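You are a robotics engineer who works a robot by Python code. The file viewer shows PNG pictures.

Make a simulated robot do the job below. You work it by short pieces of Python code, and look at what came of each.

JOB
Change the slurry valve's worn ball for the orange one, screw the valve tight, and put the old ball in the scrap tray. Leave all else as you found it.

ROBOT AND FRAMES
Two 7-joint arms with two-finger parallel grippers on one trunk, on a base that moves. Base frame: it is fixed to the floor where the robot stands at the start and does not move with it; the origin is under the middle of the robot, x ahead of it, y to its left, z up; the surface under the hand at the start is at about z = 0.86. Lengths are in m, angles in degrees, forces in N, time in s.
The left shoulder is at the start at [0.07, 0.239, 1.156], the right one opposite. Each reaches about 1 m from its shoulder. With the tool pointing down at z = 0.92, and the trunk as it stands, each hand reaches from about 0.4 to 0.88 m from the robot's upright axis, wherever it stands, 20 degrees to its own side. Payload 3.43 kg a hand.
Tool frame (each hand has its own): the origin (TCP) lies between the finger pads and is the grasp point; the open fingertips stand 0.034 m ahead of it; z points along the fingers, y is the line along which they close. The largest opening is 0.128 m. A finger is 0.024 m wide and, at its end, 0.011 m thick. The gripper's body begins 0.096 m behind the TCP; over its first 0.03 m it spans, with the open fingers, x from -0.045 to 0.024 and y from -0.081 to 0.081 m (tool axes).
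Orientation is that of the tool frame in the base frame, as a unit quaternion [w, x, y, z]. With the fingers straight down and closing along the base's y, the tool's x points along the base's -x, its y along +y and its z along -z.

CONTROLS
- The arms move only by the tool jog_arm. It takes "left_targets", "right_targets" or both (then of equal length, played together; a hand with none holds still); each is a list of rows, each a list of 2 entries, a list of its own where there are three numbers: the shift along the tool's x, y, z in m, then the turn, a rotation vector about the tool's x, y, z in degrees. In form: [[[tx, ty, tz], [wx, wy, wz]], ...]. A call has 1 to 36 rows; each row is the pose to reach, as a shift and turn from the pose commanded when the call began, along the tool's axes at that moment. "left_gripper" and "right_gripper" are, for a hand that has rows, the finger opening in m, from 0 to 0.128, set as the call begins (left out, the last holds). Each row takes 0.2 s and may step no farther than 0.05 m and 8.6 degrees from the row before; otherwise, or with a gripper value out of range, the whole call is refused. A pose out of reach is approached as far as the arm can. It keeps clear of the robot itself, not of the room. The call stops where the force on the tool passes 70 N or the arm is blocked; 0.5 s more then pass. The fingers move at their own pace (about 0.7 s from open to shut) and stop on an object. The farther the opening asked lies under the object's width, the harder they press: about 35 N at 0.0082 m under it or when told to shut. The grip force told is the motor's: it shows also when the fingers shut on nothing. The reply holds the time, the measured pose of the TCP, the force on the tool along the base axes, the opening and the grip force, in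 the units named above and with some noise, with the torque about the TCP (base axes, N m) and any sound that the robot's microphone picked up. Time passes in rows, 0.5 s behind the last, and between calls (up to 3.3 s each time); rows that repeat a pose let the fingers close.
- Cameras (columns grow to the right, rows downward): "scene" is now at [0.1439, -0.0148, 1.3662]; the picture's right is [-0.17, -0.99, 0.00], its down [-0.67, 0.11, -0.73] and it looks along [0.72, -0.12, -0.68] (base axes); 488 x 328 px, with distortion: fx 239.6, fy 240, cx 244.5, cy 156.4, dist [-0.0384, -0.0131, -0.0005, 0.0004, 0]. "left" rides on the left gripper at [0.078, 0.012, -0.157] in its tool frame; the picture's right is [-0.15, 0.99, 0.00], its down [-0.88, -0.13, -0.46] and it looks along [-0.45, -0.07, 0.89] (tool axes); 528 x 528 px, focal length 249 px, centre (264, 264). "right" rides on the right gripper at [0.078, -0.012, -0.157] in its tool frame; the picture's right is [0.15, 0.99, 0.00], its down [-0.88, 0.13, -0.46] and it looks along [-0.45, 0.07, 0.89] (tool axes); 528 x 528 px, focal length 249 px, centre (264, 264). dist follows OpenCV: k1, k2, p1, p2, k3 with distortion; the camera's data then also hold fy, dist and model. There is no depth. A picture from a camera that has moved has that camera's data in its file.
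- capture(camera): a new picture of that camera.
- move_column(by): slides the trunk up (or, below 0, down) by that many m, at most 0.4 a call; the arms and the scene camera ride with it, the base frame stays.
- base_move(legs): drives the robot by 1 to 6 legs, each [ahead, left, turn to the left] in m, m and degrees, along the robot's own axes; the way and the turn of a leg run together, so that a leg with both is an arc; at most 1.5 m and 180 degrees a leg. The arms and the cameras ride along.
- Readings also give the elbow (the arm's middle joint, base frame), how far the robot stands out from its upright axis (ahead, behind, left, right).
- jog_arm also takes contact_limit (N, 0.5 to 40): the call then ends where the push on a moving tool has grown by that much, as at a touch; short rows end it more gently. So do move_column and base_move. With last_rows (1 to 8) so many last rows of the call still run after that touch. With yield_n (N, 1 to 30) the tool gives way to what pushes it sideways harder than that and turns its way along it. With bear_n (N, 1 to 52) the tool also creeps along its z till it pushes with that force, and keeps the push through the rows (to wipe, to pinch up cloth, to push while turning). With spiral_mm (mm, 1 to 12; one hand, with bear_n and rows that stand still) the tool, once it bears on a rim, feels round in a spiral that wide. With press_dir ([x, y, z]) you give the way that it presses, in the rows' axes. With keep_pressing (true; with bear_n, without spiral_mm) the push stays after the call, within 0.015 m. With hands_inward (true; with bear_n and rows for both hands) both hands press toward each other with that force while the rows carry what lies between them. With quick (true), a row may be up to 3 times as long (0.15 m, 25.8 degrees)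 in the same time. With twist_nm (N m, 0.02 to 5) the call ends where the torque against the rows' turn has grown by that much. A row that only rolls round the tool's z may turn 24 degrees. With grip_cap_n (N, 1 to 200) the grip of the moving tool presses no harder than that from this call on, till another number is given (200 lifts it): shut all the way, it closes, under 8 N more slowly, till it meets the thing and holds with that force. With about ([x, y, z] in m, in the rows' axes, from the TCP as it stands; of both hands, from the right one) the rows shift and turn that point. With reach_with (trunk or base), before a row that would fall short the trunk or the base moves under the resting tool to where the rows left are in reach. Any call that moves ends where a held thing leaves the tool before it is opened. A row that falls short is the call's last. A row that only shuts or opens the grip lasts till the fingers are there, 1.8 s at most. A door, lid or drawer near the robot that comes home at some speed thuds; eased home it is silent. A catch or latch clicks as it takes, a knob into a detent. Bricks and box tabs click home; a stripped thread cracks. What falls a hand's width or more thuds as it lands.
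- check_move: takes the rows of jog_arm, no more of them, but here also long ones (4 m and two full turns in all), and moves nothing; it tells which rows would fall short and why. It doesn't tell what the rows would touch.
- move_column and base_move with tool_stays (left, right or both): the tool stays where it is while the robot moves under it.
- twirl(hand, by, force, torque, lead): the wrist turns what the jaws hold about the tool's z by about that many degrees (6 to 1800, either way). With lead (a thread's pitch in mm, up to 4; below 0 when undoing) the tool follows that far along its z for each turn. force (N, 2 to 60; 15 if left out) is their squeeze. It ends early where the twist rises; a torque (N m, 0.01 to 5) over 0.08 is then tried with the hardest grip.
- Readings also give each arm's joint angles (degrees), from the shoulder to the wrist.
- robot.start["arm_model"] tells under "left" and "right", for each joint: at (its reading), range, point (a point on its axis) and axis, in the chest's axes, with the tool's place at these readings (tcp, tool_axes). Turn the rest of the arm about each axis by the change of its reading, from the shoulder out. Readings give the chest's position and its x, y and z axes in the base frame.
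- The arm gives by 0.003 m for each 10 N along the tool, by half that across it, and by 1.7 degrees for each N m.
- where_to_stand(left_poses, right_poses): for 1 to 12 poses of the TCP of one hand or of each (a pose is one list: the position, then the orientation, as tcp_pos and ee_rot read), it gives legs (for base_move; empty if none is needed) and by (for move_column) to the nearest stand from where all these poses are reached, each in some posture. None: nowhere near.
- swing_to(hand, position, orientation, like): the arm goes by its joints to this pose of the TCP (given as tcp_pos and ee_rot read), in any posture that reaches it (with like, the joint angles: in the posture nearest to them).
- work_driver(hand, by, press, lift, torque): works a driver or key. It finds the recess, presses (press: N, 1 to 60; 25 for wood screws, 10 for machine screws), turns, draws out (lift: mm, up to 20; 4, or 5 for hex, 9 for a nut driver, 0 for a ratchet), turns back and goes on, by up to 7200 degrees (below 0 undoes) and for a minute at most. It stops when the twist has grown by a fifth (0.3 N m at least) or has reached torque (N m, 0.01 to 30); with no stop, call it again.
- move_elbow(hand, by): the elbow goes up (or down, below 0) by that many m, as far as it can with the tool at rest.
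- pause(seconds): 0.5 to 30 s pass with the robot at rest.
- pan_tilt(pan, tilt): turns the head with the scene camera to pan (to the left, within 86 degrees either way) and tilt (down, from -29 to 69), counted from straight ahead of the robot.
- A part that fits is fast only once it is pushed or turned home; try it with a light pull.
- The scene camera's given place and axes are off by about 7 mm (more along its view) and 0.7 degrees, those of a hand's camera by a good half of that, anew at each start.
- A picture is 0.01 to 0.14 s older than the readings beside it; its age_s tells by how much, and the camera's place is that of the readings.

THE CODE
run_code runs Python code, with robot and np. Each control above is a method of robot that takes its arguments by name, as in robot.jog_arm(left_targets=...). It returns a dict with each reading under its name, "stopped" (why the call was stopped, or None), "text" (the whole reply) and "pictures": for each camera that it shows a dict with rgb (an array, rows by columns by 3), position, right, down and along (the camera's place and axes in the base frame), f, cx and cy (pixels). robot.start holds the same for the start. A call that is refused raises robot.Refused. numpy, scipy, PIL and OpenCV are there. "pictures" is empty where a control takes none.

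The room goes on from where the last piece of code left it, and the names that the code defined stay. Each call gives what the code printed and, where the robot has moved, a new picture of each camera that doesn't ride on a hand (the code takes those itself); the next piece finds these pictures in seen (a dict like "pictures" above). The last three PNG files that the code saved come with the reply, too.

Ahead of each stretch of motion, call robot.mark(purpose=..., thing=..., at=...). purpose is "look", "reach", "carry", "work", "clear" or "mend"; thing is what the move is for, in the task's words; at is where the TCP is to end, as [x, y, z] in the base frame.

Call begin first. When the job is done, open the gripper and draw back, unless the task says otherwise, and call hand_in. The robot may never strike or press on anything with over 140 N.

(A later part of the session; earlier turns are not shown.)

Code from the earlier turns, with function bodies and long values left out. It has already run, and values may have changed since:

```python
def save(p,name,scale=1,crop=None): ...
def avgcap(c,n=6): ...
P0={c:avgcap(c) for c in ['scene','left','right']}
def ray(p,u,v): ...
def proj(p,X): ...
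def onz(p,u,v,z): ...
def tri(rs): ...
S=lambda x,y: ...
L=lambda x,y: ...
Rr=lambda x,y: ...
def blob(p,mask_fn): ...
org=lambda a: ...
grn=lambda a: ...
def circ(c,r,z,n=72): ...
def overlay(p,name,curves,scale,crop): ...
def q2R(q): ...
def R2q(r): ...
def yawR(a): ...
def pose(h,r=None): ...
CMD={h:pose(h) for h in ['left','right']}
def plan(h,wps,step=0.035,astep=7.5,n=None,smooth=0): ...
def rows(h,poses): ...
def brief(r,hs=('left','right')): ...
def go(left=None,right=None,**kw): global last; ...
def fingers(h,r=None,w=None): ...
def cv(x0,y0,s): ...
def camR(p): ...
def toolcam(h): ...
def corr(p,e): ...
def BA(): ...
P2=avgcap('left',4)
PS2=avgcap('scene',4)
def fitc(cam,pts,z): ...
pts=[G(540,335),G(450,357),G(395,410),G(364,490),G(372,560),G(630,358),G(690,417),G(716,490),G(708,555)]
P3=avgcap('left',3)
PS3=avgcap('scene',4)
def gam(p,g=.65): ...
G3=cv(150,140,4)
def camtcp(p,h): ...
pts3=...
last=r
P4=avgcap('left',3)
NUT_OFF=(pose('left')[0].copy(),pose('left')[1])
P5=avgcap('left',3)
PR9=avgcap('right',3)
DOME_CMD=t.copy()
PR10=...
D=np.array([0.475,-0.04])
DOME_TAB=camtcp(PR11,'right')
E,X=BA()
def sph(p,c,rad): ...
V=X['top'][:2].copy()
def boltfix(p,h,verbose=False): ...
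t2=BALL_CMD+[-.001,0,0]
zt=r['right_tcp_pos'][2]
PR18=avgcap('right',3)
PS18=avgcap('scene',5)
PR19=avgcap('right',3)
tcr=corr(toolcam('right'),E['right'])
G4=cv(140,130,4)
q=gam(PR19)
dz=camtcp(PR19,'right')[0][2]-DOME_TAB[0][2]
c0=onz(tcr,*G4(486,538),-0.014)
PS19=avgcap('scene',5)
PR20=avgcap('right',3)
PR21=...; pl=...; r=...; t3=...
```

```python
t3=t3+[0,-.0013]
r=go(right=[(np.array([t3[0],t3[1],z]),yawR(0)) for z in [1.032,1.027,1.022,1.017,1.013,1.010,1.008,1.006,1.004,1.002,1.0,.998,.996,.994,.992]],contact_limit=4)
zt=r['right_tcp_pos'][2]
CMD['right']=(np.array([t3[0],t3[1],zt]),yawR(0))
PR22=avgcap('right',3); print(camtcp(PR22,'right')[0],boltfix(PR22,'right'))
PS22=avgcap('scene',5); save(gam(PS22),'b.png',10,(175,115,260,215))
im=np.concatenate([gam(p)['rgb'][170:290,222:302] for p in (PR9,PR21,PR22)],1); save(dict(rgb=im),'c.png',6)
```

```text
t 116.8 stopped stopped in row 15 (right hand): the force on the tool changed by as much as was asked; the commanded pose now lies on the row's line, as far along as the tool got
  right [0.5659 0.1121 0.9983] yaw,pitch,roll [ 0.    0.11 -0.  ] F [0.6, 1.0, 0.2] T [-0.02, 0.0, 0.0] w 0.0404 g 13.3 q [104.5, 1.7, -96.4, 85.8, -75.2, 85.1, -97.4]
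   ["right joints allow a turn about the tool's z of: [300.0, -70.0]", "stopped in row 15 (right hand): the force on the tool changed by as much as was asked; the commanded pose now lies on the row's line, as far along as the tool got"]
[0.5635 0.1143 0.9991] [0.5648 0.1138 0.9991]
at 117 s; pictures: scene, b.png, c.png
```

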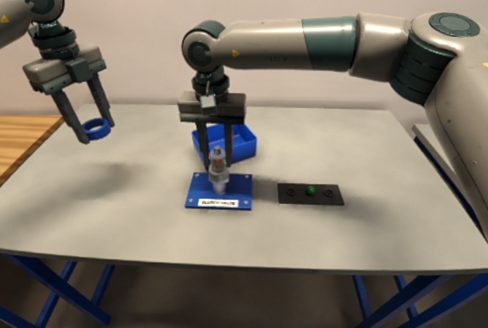

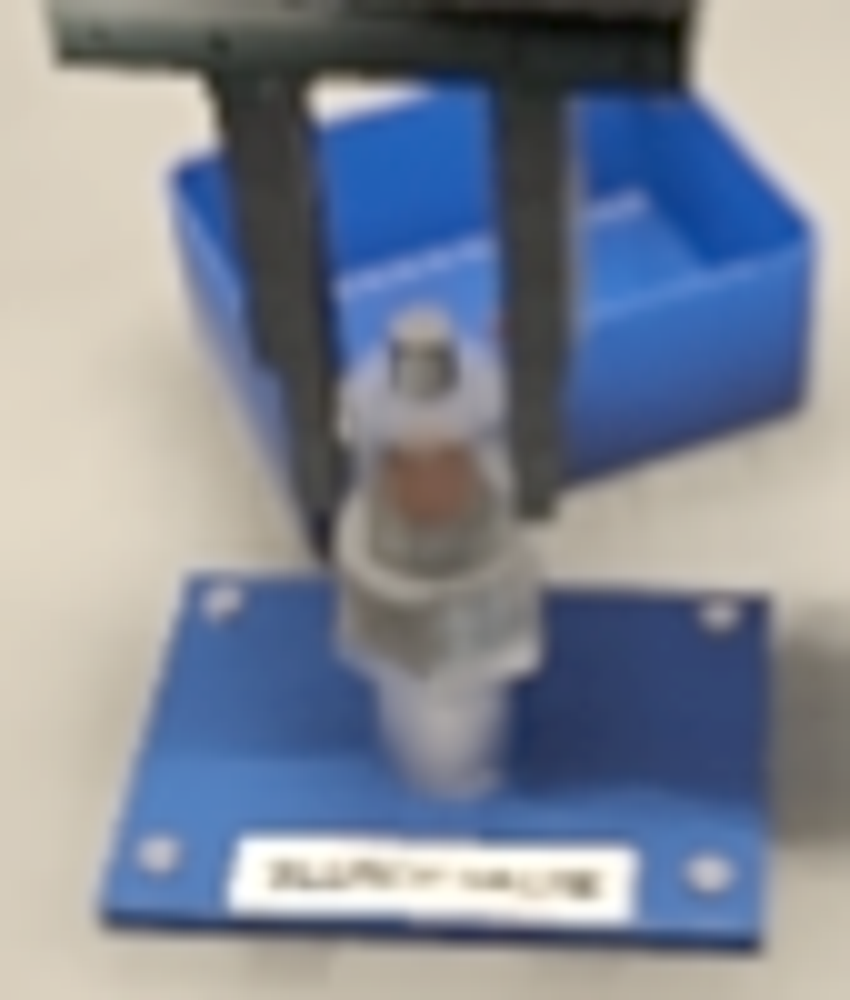

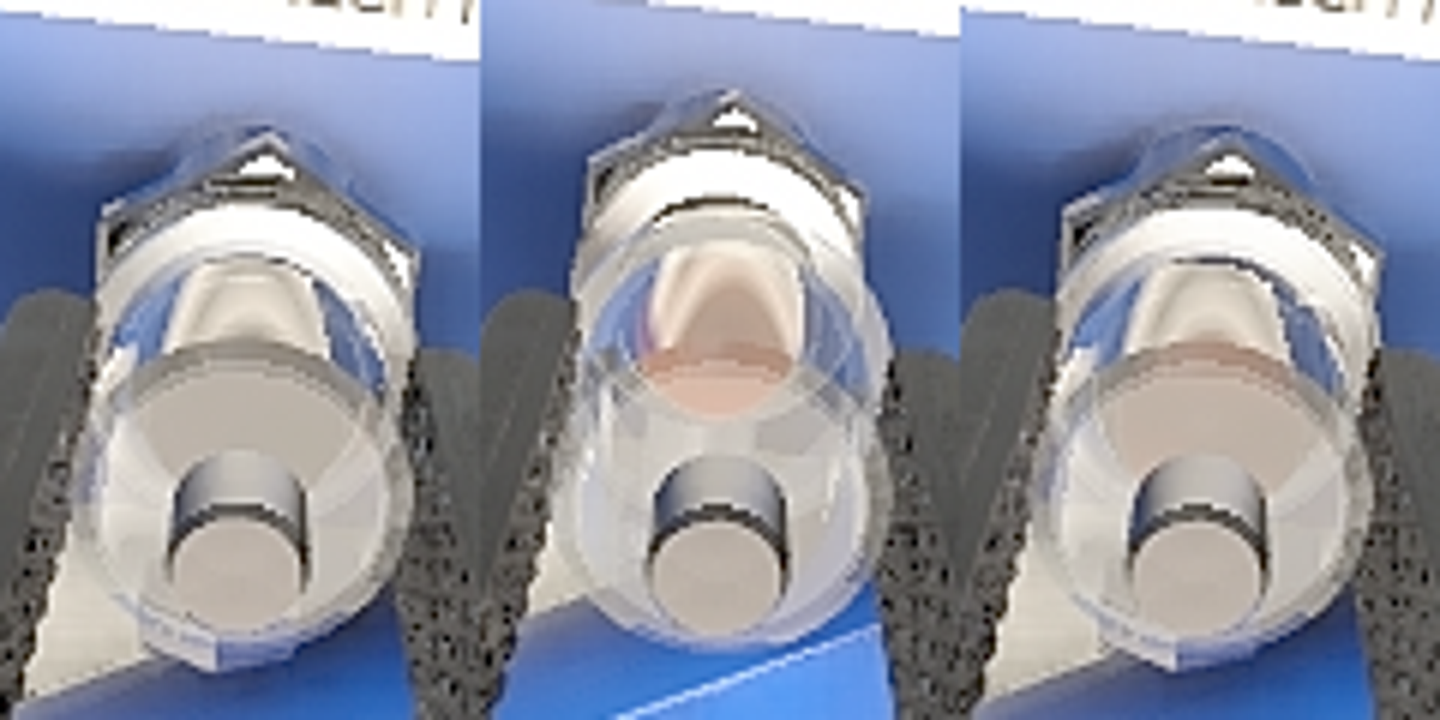

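```python
robot.mark(purpose='clear',thing="slurry valve's clear dome",at=[0.55,-0.19,1.14])
r=go(right=[CMD['right']],right_gripper=0.062)
plr=plan('right',[([t3[0],t3[1],1.085],None),([0.55,-0.19,1.14],None)],step=0.036,smooth=.7)
N=NUT_OFF[0].copy()
pll=plan('left',[([N[0],N[1],1.08],None),([N[0],N[1],1.04],None)],step=0.03,smooth=.5)
lag=6
pll=[CMD['left']]*lag+pll
plr=plr+[plr[-1]]*(len(pll)-len(plr))
print(len(pll),min(np.linalg.norm(a[0]-b[0]) for a,b in zip(pll,plr)))
print(robot.check_move(left_targets=rows('left',pll),right_targets=rows('right',plr))['text'])
robot.mark(purpose='carry',thing="slurry valve's nut",at=[V[0],V[1],0.979])
r=go(left=pll,right=plr)
P23=avgcap('left',3)
for n,p in (('4',P4),('5',P5),('23',P23)): print(n,camtcp(p,'left')[0],boltfix(p,'left',True))
im=np.concatenate([gam(p)['rgb'][180:300,220:320] for p in (P4,P5,P23)],1); save(dict(rgb=im),'c.png',5)
PR23=avgcap('right',3); save(gam(PR23),'b.png',7,(380,170,528,300))
```

```text
t 117.3 stopped None
  right [0.5656 0.1132 0.9995] yaw,pitch,roll [ 0.    0.11 -0.  ] F [0.0, 0.6, 0.2] T [-0.01, -0.01, 0.02] w 0.0626 g 0.2 q [104.4, 1.5, -96.4, 85.5, -75.2, 85.2, -97.5]
   ['left_mean force: [0.15, 0.23, -0.3]', 'right_mean force: [0.0, 0.2, -0.07]', "right joints allow a turn about the tool's z of: [300.0, -70.0]"]
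20 0.2692209764260072
every row is in reach
t 122.7 stopped None
  left [0.5664 0.1117 1.0435] yaw,pitch,roll [-110.11   -0.03    0.16] F [0.6, 0.0, -0.6] T [-0.01, 0.01, 0.01] w 0.0582 g 34.5 q [102.5, 30.3, -87.3, 105.0, -77.4, 95.8, 145.4]
  right [ 0.5464 -0.1886  1.1417] yaw,pitch,roll [ 0.    0.11 -0.  ] F [0.4, 0.3, -0.6] T [-0.01, -0.05, -0.05] w 0.0626 g 0.0 q [115.2, 38.7, -89.4, 104.4, -66.7, 100.5, -112.1]
   ["left joints allow a turn about the tool's z of: [320.0, -30.0]", "right joints allow a turn about the tool's z of: [310.0, -60.0]"]
[('boltNL', array([-0.0005, -0.0003]))]
4 [0.5657 0.1145 0.9817] [0.5651 0.1142 0.9817]
[('boltNL', array([-0.0005, -0.0004])), ('boltFR', array([-0.0021, -0.0005]))]
5 [0.5652 0.1139 1.0114] [0.5647 0.1135 1.0114]
[('boltNL', array([-0.0001,  0.    ])), ('boltNR', array([-0.0001, -0.0001])), ('boltFR', array([-0.0014, -0.0001]))]
23 [0.5652 0.1121 1.0406] [0.5651 0.1121 1.0406]
at 123 s; pictures: scene, c.png, b.png
```

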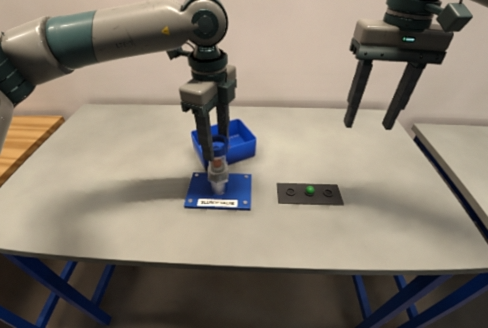

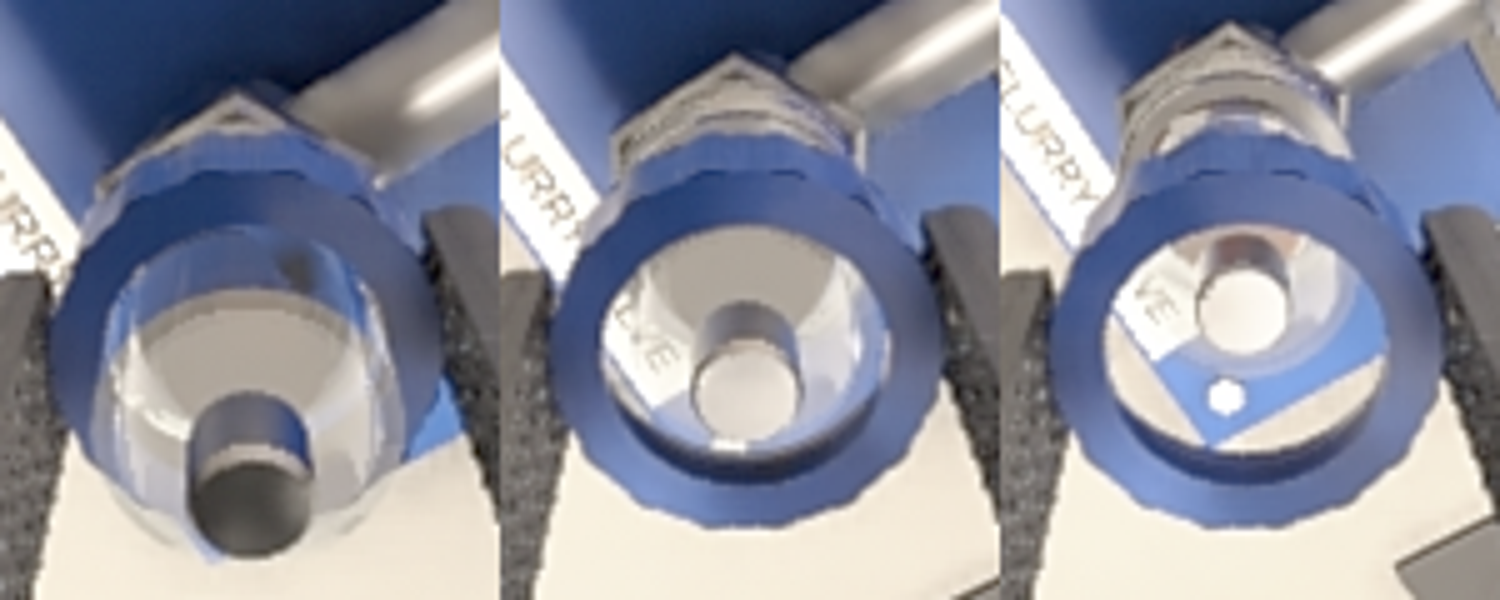

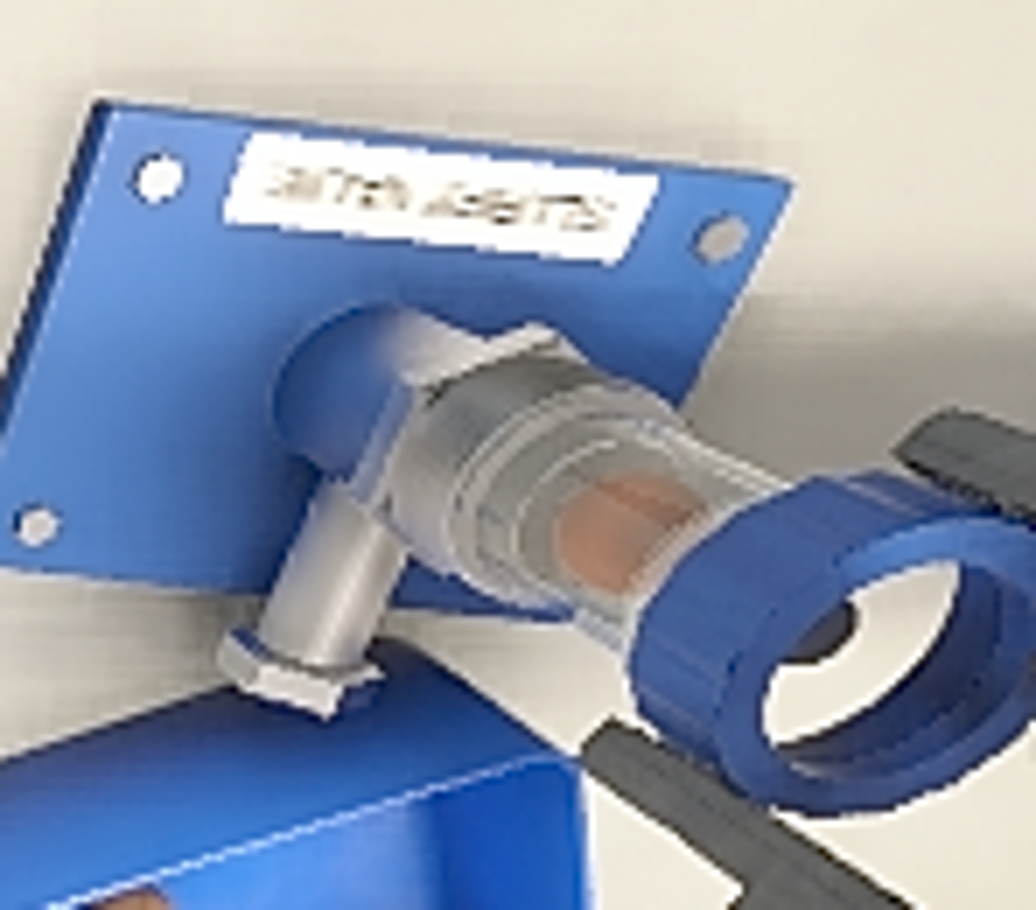

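```python
N2=N[:2]+[0,.0015]; YN=CMD['left'][1]
zs=[1.035,1.030,1.025,1.021,1.018,1.015,1.012,1.009,1.005,1.0,.996,.992,.989,.986,.984,.982,.980,.978,.976,.974,.972]
r=go(left=[(np.array([N2[0],N2[1],z]),YN) for z in zs],contact_limit=5)
zt=r['left_tcp_pos'][2]; CMD['left']=(np.array([N2[0],N2[1],zt]),YN)
P24=avgcap('left',3); print(camtcp(P24,'left')[0],boltfix(P24,'left',True))
im=np.concatenate([gam(p)['rgb'][180:300,220:320] for p in (P4,P5,P24)],1); save(dict(rgb=im),'c.png',5)
PR24=avgcap('right',3); save(gam(PR24),'b.png',7,(380,170,528,300))
```

```text
t 127.6 stopped stopped in row 21 (left hand): the force on the tool changed by as much as was asked; the commanded pose now lies on the row's line, as far along as the tool got
  left [0.5661 0.1152 0.9778] yaw,pitch,roll [-110.11   -0.13   -0.19] F [0.2, -1.5, 0.3] T [-0.06, -0.02, 0.02] w 0.0583 g 33.9 q [97.1, 31.4, -89.7, 107.5, -83.3, 91.6, 146.0]
   ["left joints allow a turn about the tool's z of: [310.0, -30.0]", "stopped in row 21 (left hand): the force on the tool changed by as much as was asked; the commanded pose now lies on the row's line, as far along as the tool got"]
[('boltNL', array([-0.0002,  0.0003]))]
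[0.5657 0.1148 0.977 ] [0.5655 0.1151 0.977 ]
at 128 s; pictures: scene, c.png, b.png
```

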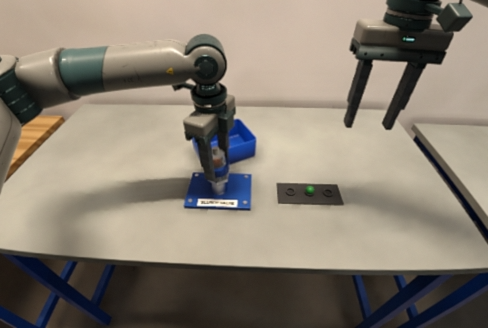

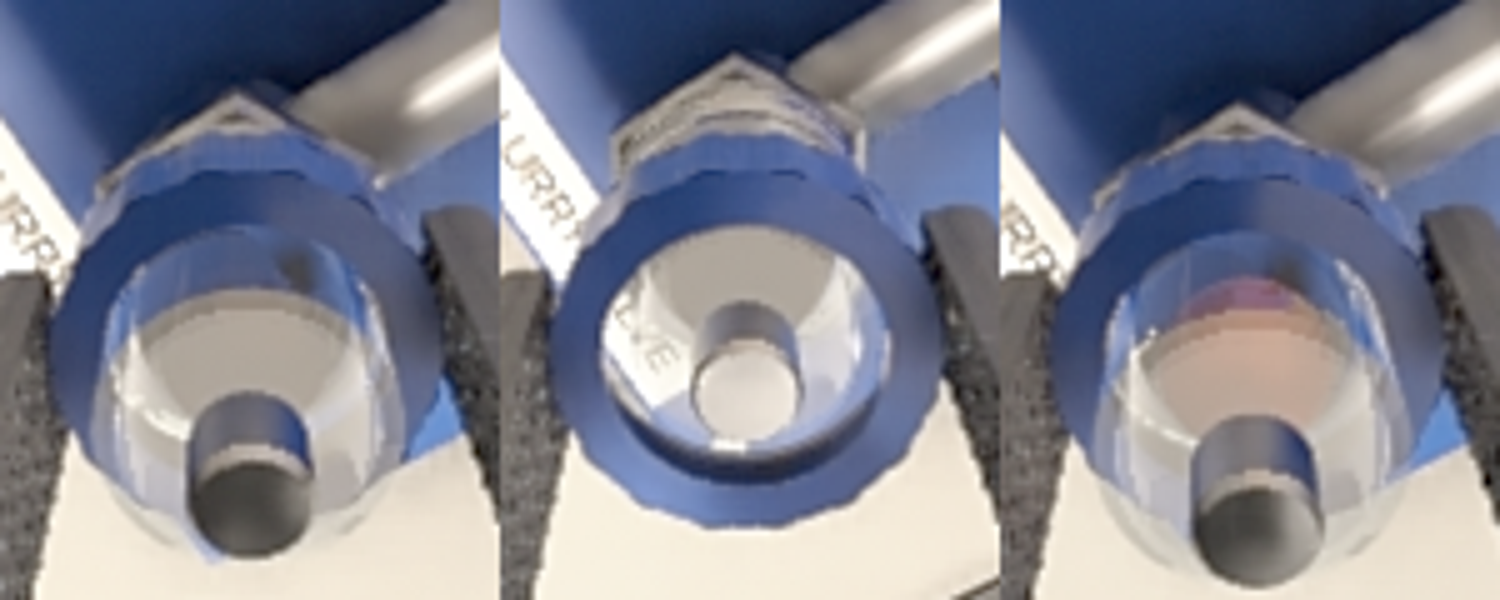

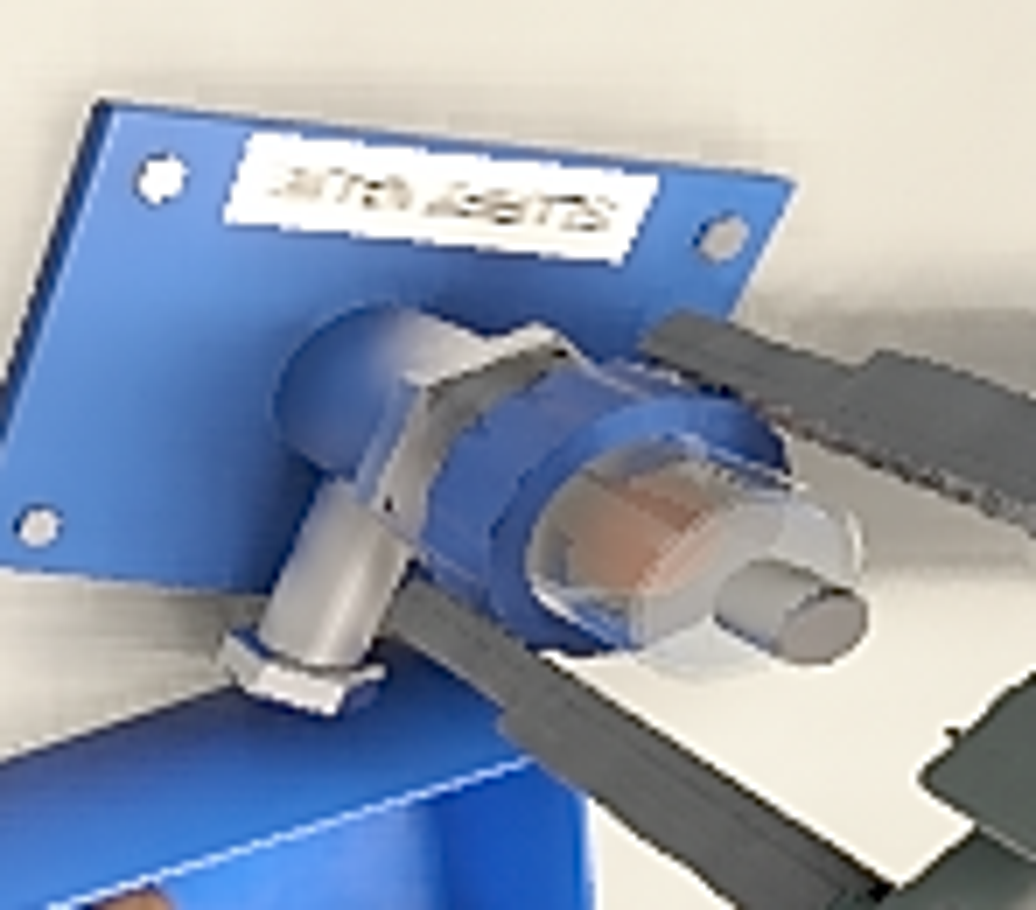

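```python
robot.mark(purpose='work',thing="slurry valve's nut",at=[V[0],V[1],0.969])
angs=[8,22]+list(range(40,281,20))+[290]
r=robot.jog_arm(left_targets=[[[0,0,0],[0,0,a]] for a in angs],bear_n=5,twist_nm=0.8); last=r; brief(r,['left']); CMD['left']=pose('left')
P25=avgcap('left',3); print(camtcp(P25,'left')[0],boltfix(P25,'left',True))
save(gam(P25),'a.png',4,(150,140,400,370))
PR25=avgcap('right',3); save(gam(PR25),'b.png',7,(380,170,528,300))
```

```text
t 131.9 stopped None
  left [0.5675 0.1143 0.9748] yaw,pitch,roll [-40.13  -0.11  -0.04] F [-3.9, -2.5, 3.7] T [0.0, -0.05, 0.03] w 0.0583 g 34.1 q [89.2, 30.6, -79.5, 107.5, -87.9, 99.9, -143.1]
   ["left joints allow a turn about the tool's z of: [20.0, -310.0]"]
[('boltNL', array([0.    , 0.0004])), ('boltNR', array([0.0003, 0.0008])), ('boltFL', array([-0.0004,  0.0003]))]
[0.5651 0.1145 0.9745] [0.5653 0.1151 0.9745]
at 132 s; pictures: scene, a.png, b.png
```

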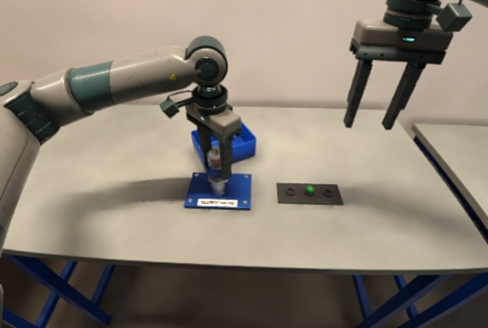

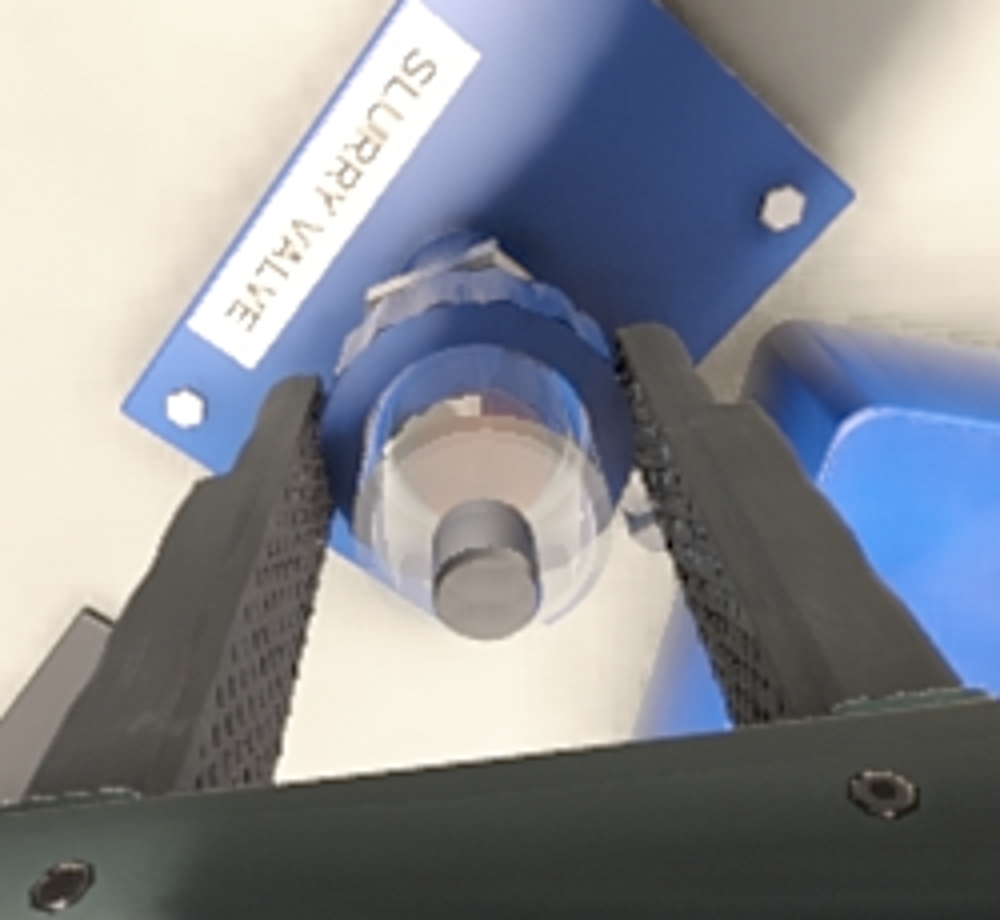

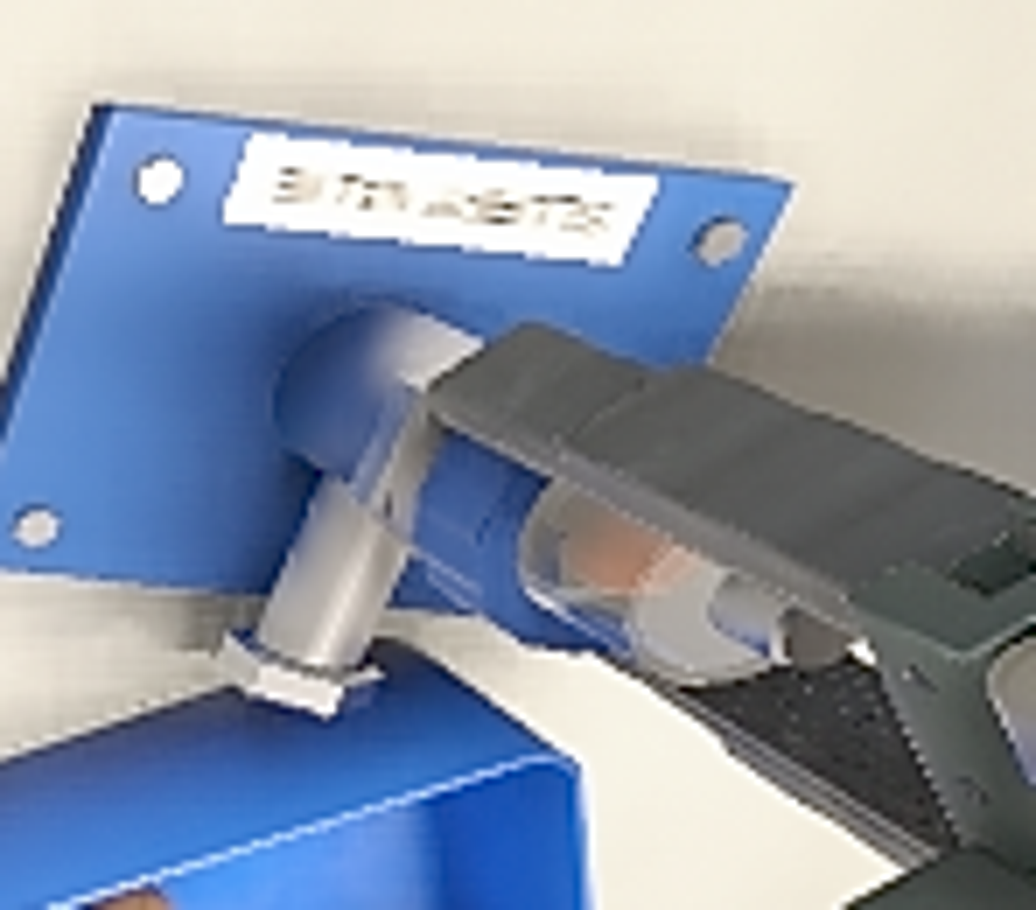

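```python
r=robot.twirl(hand='left',by=1080,force=30,torque=1.5,lead=3.0); last=r; brief(r,['left']); CMD['left']=pose('left')
P26=avgcap('left',3); print(camtcp(P26,'left')[0],boltfix(P26,'left',True))
save(gam(P26),'a.png',4,(150,140,400,370))
PR26=avgcap('right',3); save(gam(PR26),'b.png',7,(380,170,528,300))
PS26=avgcap('scene',5)
im=np.concatenate([gam(p)['rgb'][140:200,195:240] for p in (PS2,PS3,PS26)],1); save(dict(rgb=im),'c.png',11)
```

```text
t 177.0 stopped it turns too hard, or the strokes slip, at about 1.45 N m
  left [0.5675 0.1139 0.9686] yaw,pitch,roll [70.3  -0.07 -0.09] F [-0.2, -0.3, -0.2] T [-0.01, -0.03, -0.01] w 0.0733 g 0.0 q [83.1, 29.5, -72.0, 107.7, -91.7, 105.6, -32.8]
   ['left_mean force: [0.38, -0.45, -0.26]', 'right_mean force: [-0.09, 0.12, -0.25]', 'fingers rolled: 830.0', 'strokes: 8', 'stopped: it turns too hard, or the strokes slip, at about 1.45 N m']
[('boltNR', array([-0.0002,  0.0004])), ('boltFR', array([-0.001 ,  0.0003]))]
[0.5661 0.1151 0.9674] [0.5659 0.1154 0.9674]
at 177 s; pictures: scene, a.png, b.png, c.png
```

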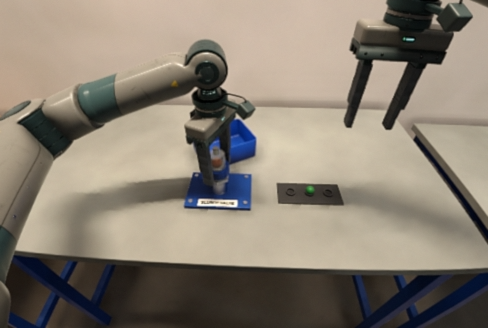

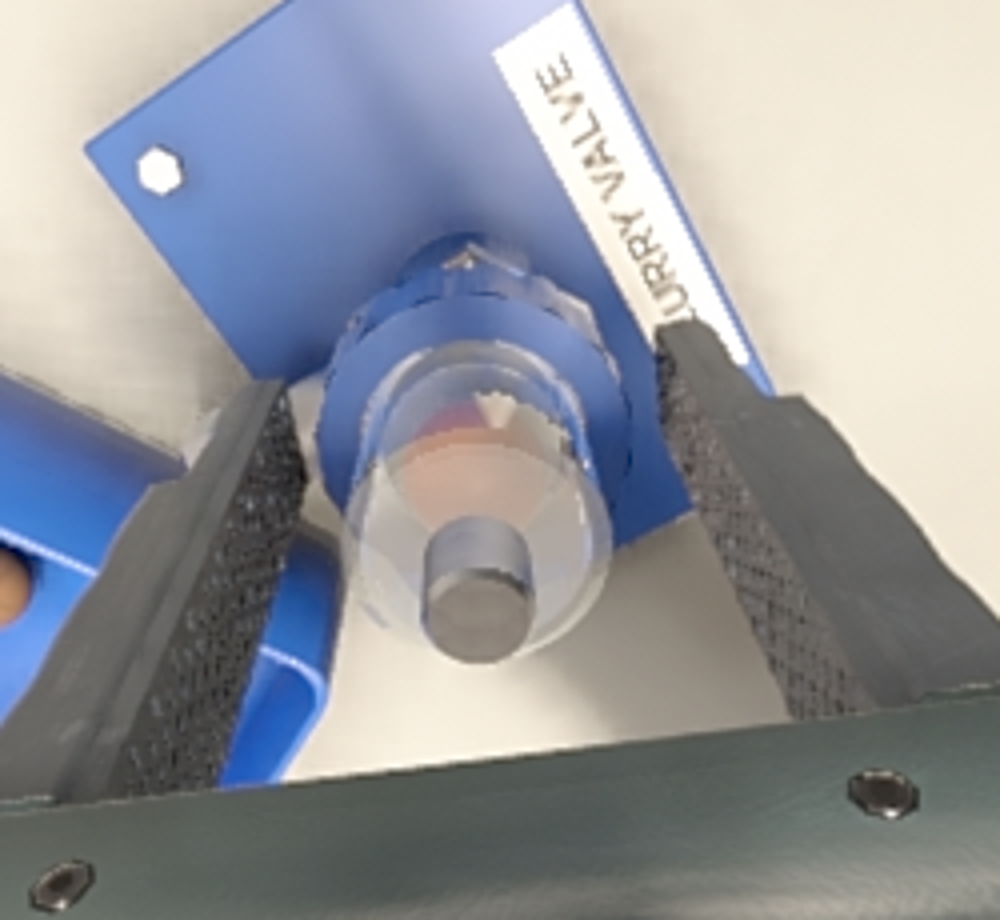

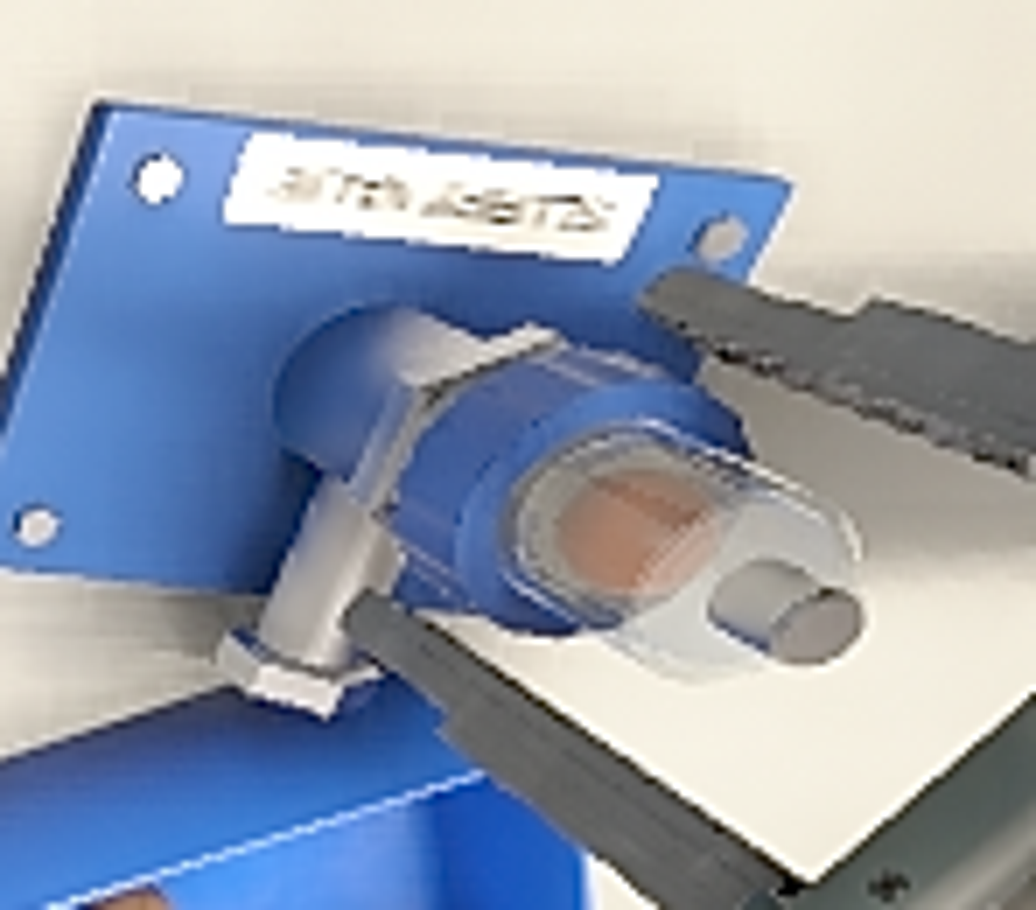

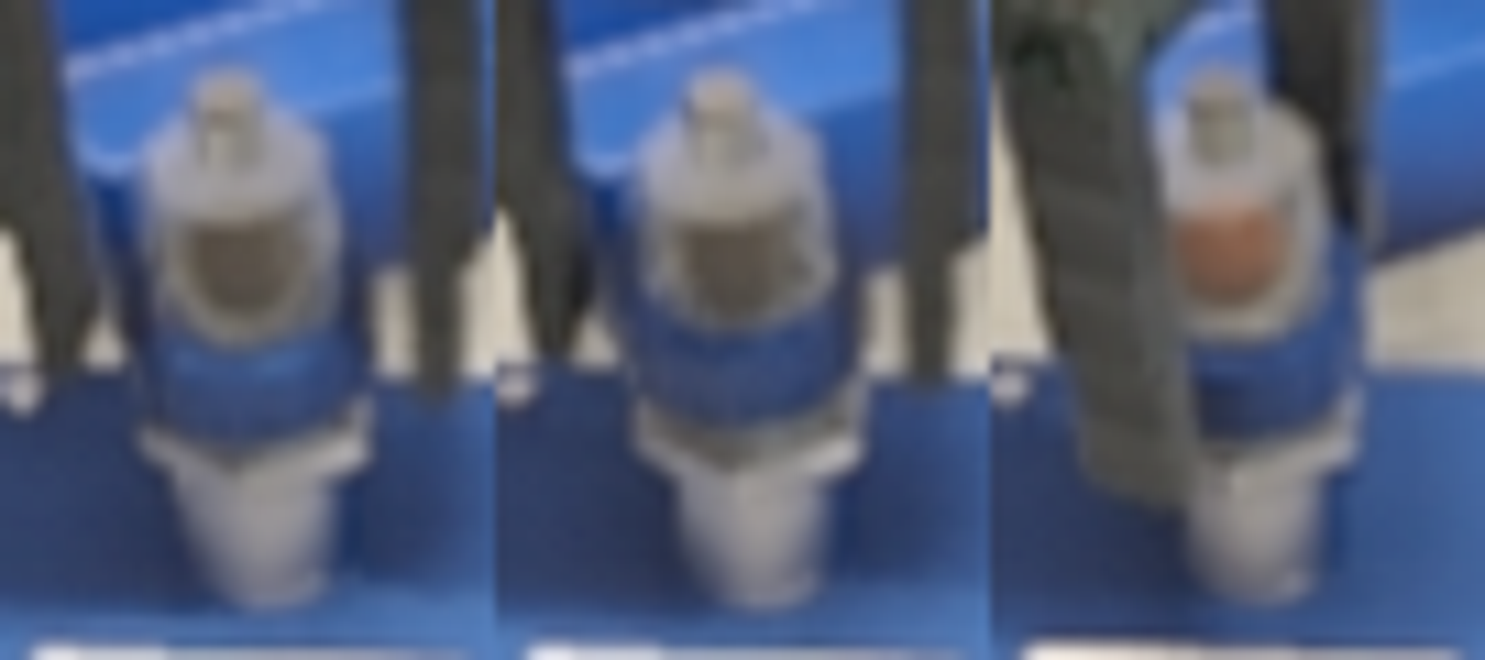

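```python
tc=corr(toolcam('left'),E['left'])
pts26=[G3(x,y) for x,y in [(470,293),(420,301),(370,328),(332,372),(316,430),(326,495),(530,303),(580,335),(618,385),(631,445),(620,495)]]
def nutz(p,pts):
    pc=corr(p,E['left']); pc['position']=pc['position']+boltfix(p,'left')-camtcp(p,'left')[0]
    zs=np.arange(.950,.970,.0001); d=[np.linalg.norm(fitc(pc,pts,z)[0][:2]-V) for z in zs]; i=int(np.argmin(d)); return round(zs[i],4),round(d[i],5),fitc(pc,pts,zs[i])[0]
print('start',nutz(P2,pts)); print('after 720',nutz(P3,pts3)); print('now',nutz(P26,pts26))
def fixed(p,h):
    pc=corr(p,E[h]); pc['position']=pc['position']+boltfix(p,h)-camtcp(p,h)[0]; return pc
def hexa(z,rr=.029,a0=3): 
    t=np.radians(a0+np.arange(7)*60); return np.stack([V[0]+rr*np.cos(t),V[1]+rr*np.sin(t),np.full(7,z)],1)
cur=[circ(V,.029,.958),circ(V,.029,.934),hexa(.930),circ(V,.007,1.0128)]
overlay(gam(fixed(PR26,'right')),'a.png',cur,11,(415,200,515,280))
overlay(gam(fixed(P0['right'],'right')),'b.png',cur,13,(410,185,495,255))
overlay(gam(fixed(PR23,'right')),'c.png',cur,11,(415,200,515,280))
```

```text
start (np.float64(0.9583), np.float64(0.00027), array([0.5654, 0.1144, 0.029 ]))
after 720 (np.float64(0.9629), np.float64(3e-05), array([0.5655, 0.1147, 0.029 ]))
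now (np.float64(0.958), np.float64(0.00066), array([0.5661, 0.1144, 0.0289]))
at 177 s; pictures: a.png, b.png, c.png
```

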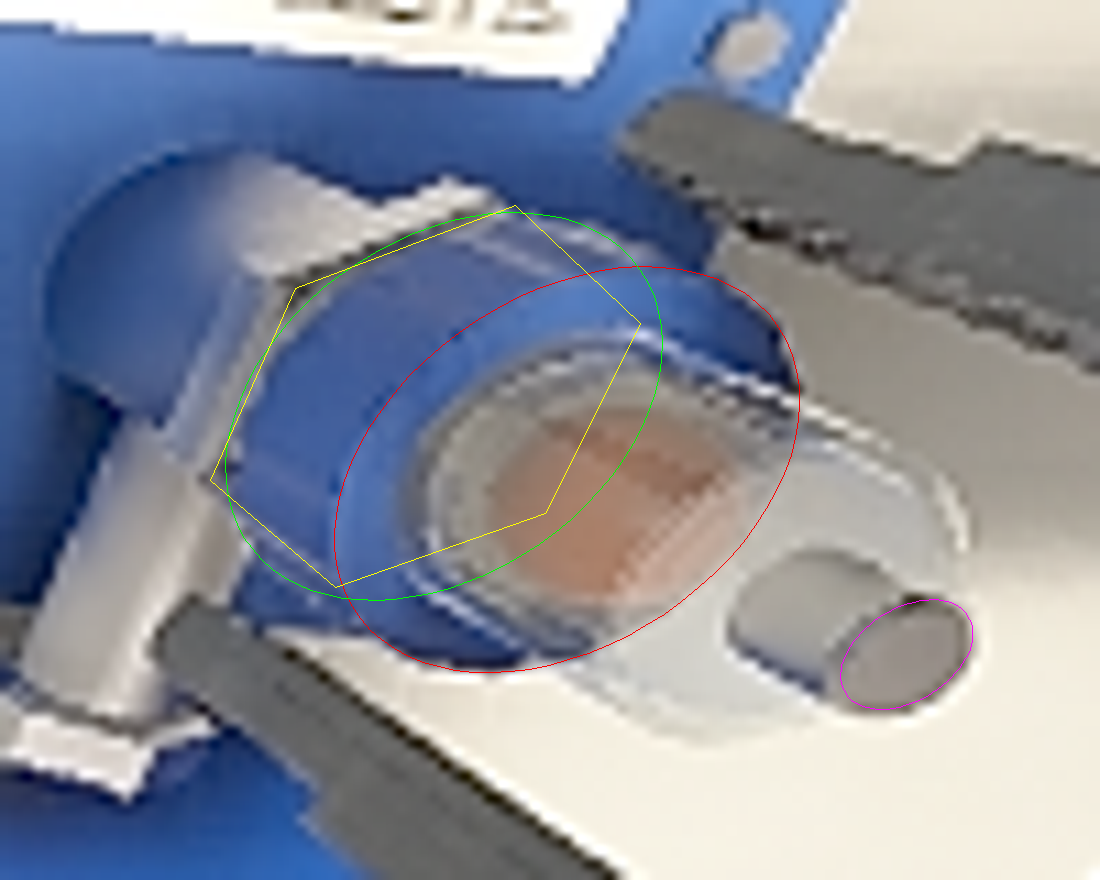

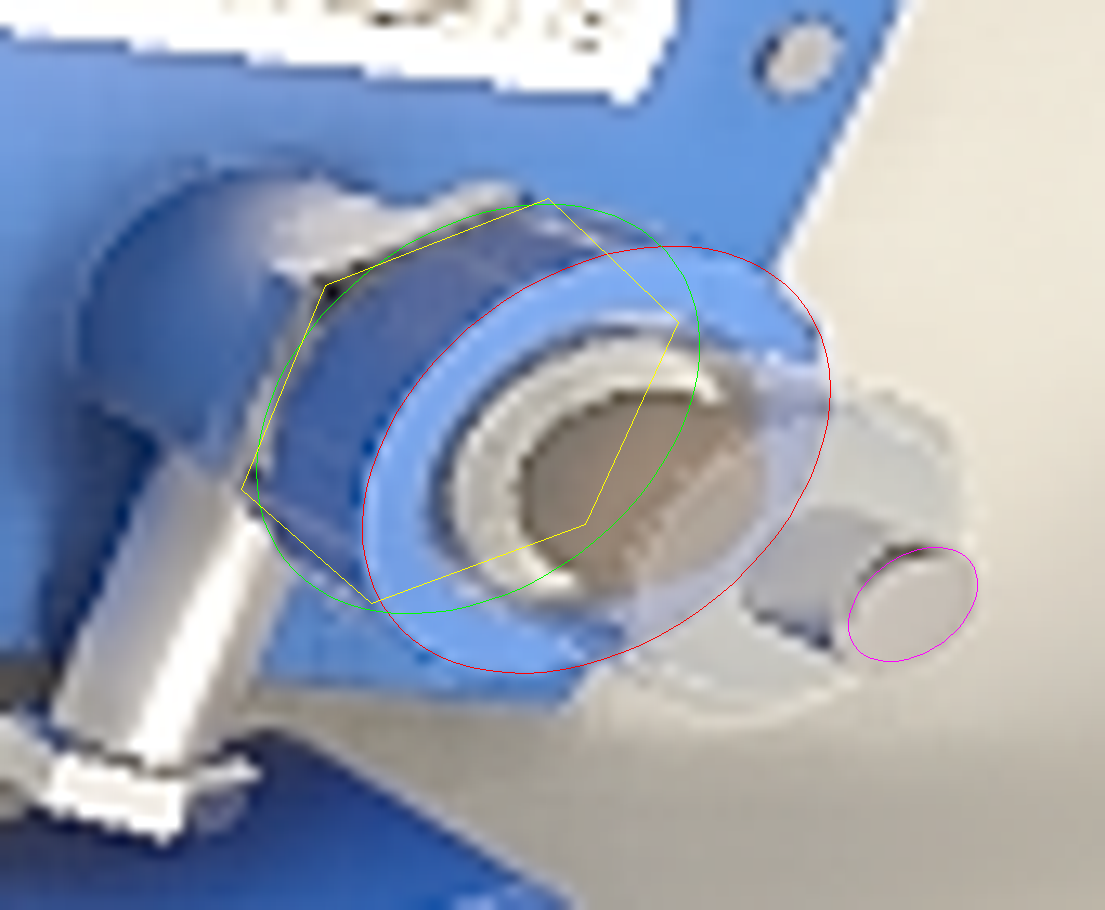

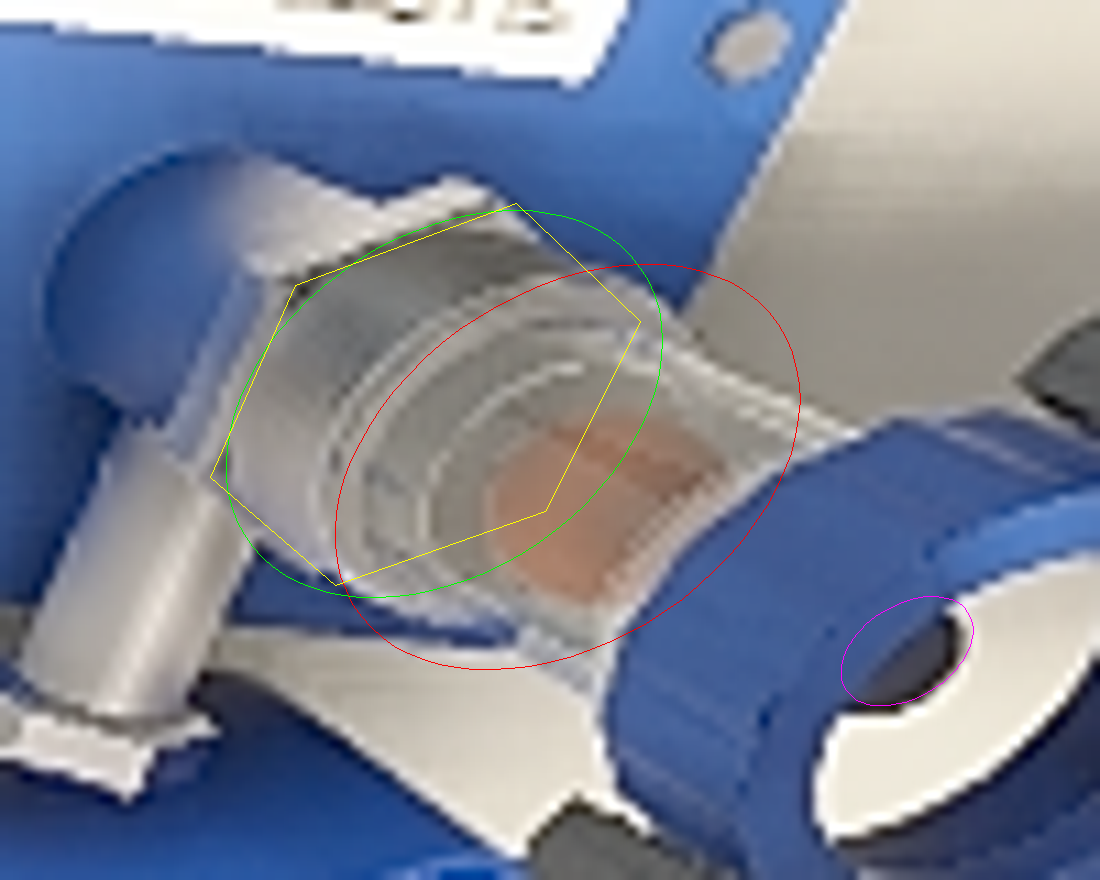

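```python
p0,r0=CMD['left']
robot.mark(purpose='clear',thing="slurry valve's nut",at=[0.57,0.27,1.13])
pl=plan('left',[([p0[0],p0[1],1.08],r0),([0.57,0.27,1.13],yawR(35))],step=0.033,astep=7,smooth=.7)
r=go(left=pl,left_gripper=0.09); brief(r,['right'])
PSf=avgcap('scene',6); save(PSf,'a.png',6,(170,105,390,235))
save(avgcap('left',3),'b.png',2); save(avgcap('right',3),'c.png',2)
```

```text
t 180.4 stopped None
  left [0.5689 0.2729 1.1319] yaw,pitch,roll [35.38  0.11 -0.03] F [0.1, 0.0, -0.3] T [-0.01, -0.01, -0.03] w 0.0901 g 0.0 q [112.9, 46.8, -88.6, 101.5, -70.7, 104.0, -87.3]
   ["left joints allow a turn about the tool's z of: [80.0, -280.0]"]
t 180.4 stopped None
  right [ 0.5469 -0.1867  1.1407] yaw,pitch,roll [ 0.    0.11 -0.  ] F [-0.3, 0.0, -0.1] T [-0.01, 0.0, -0.01] w 0.0626 g 0.0 q [115.2, 38.7, -89.4, 104.3, -66.7, 100.6, -112.2]
   ["left joints allow a turn about the tool's z of: [80.0, -280.0]"]
at 180 s; pictures: scene, a.png, b.png, c.png
```

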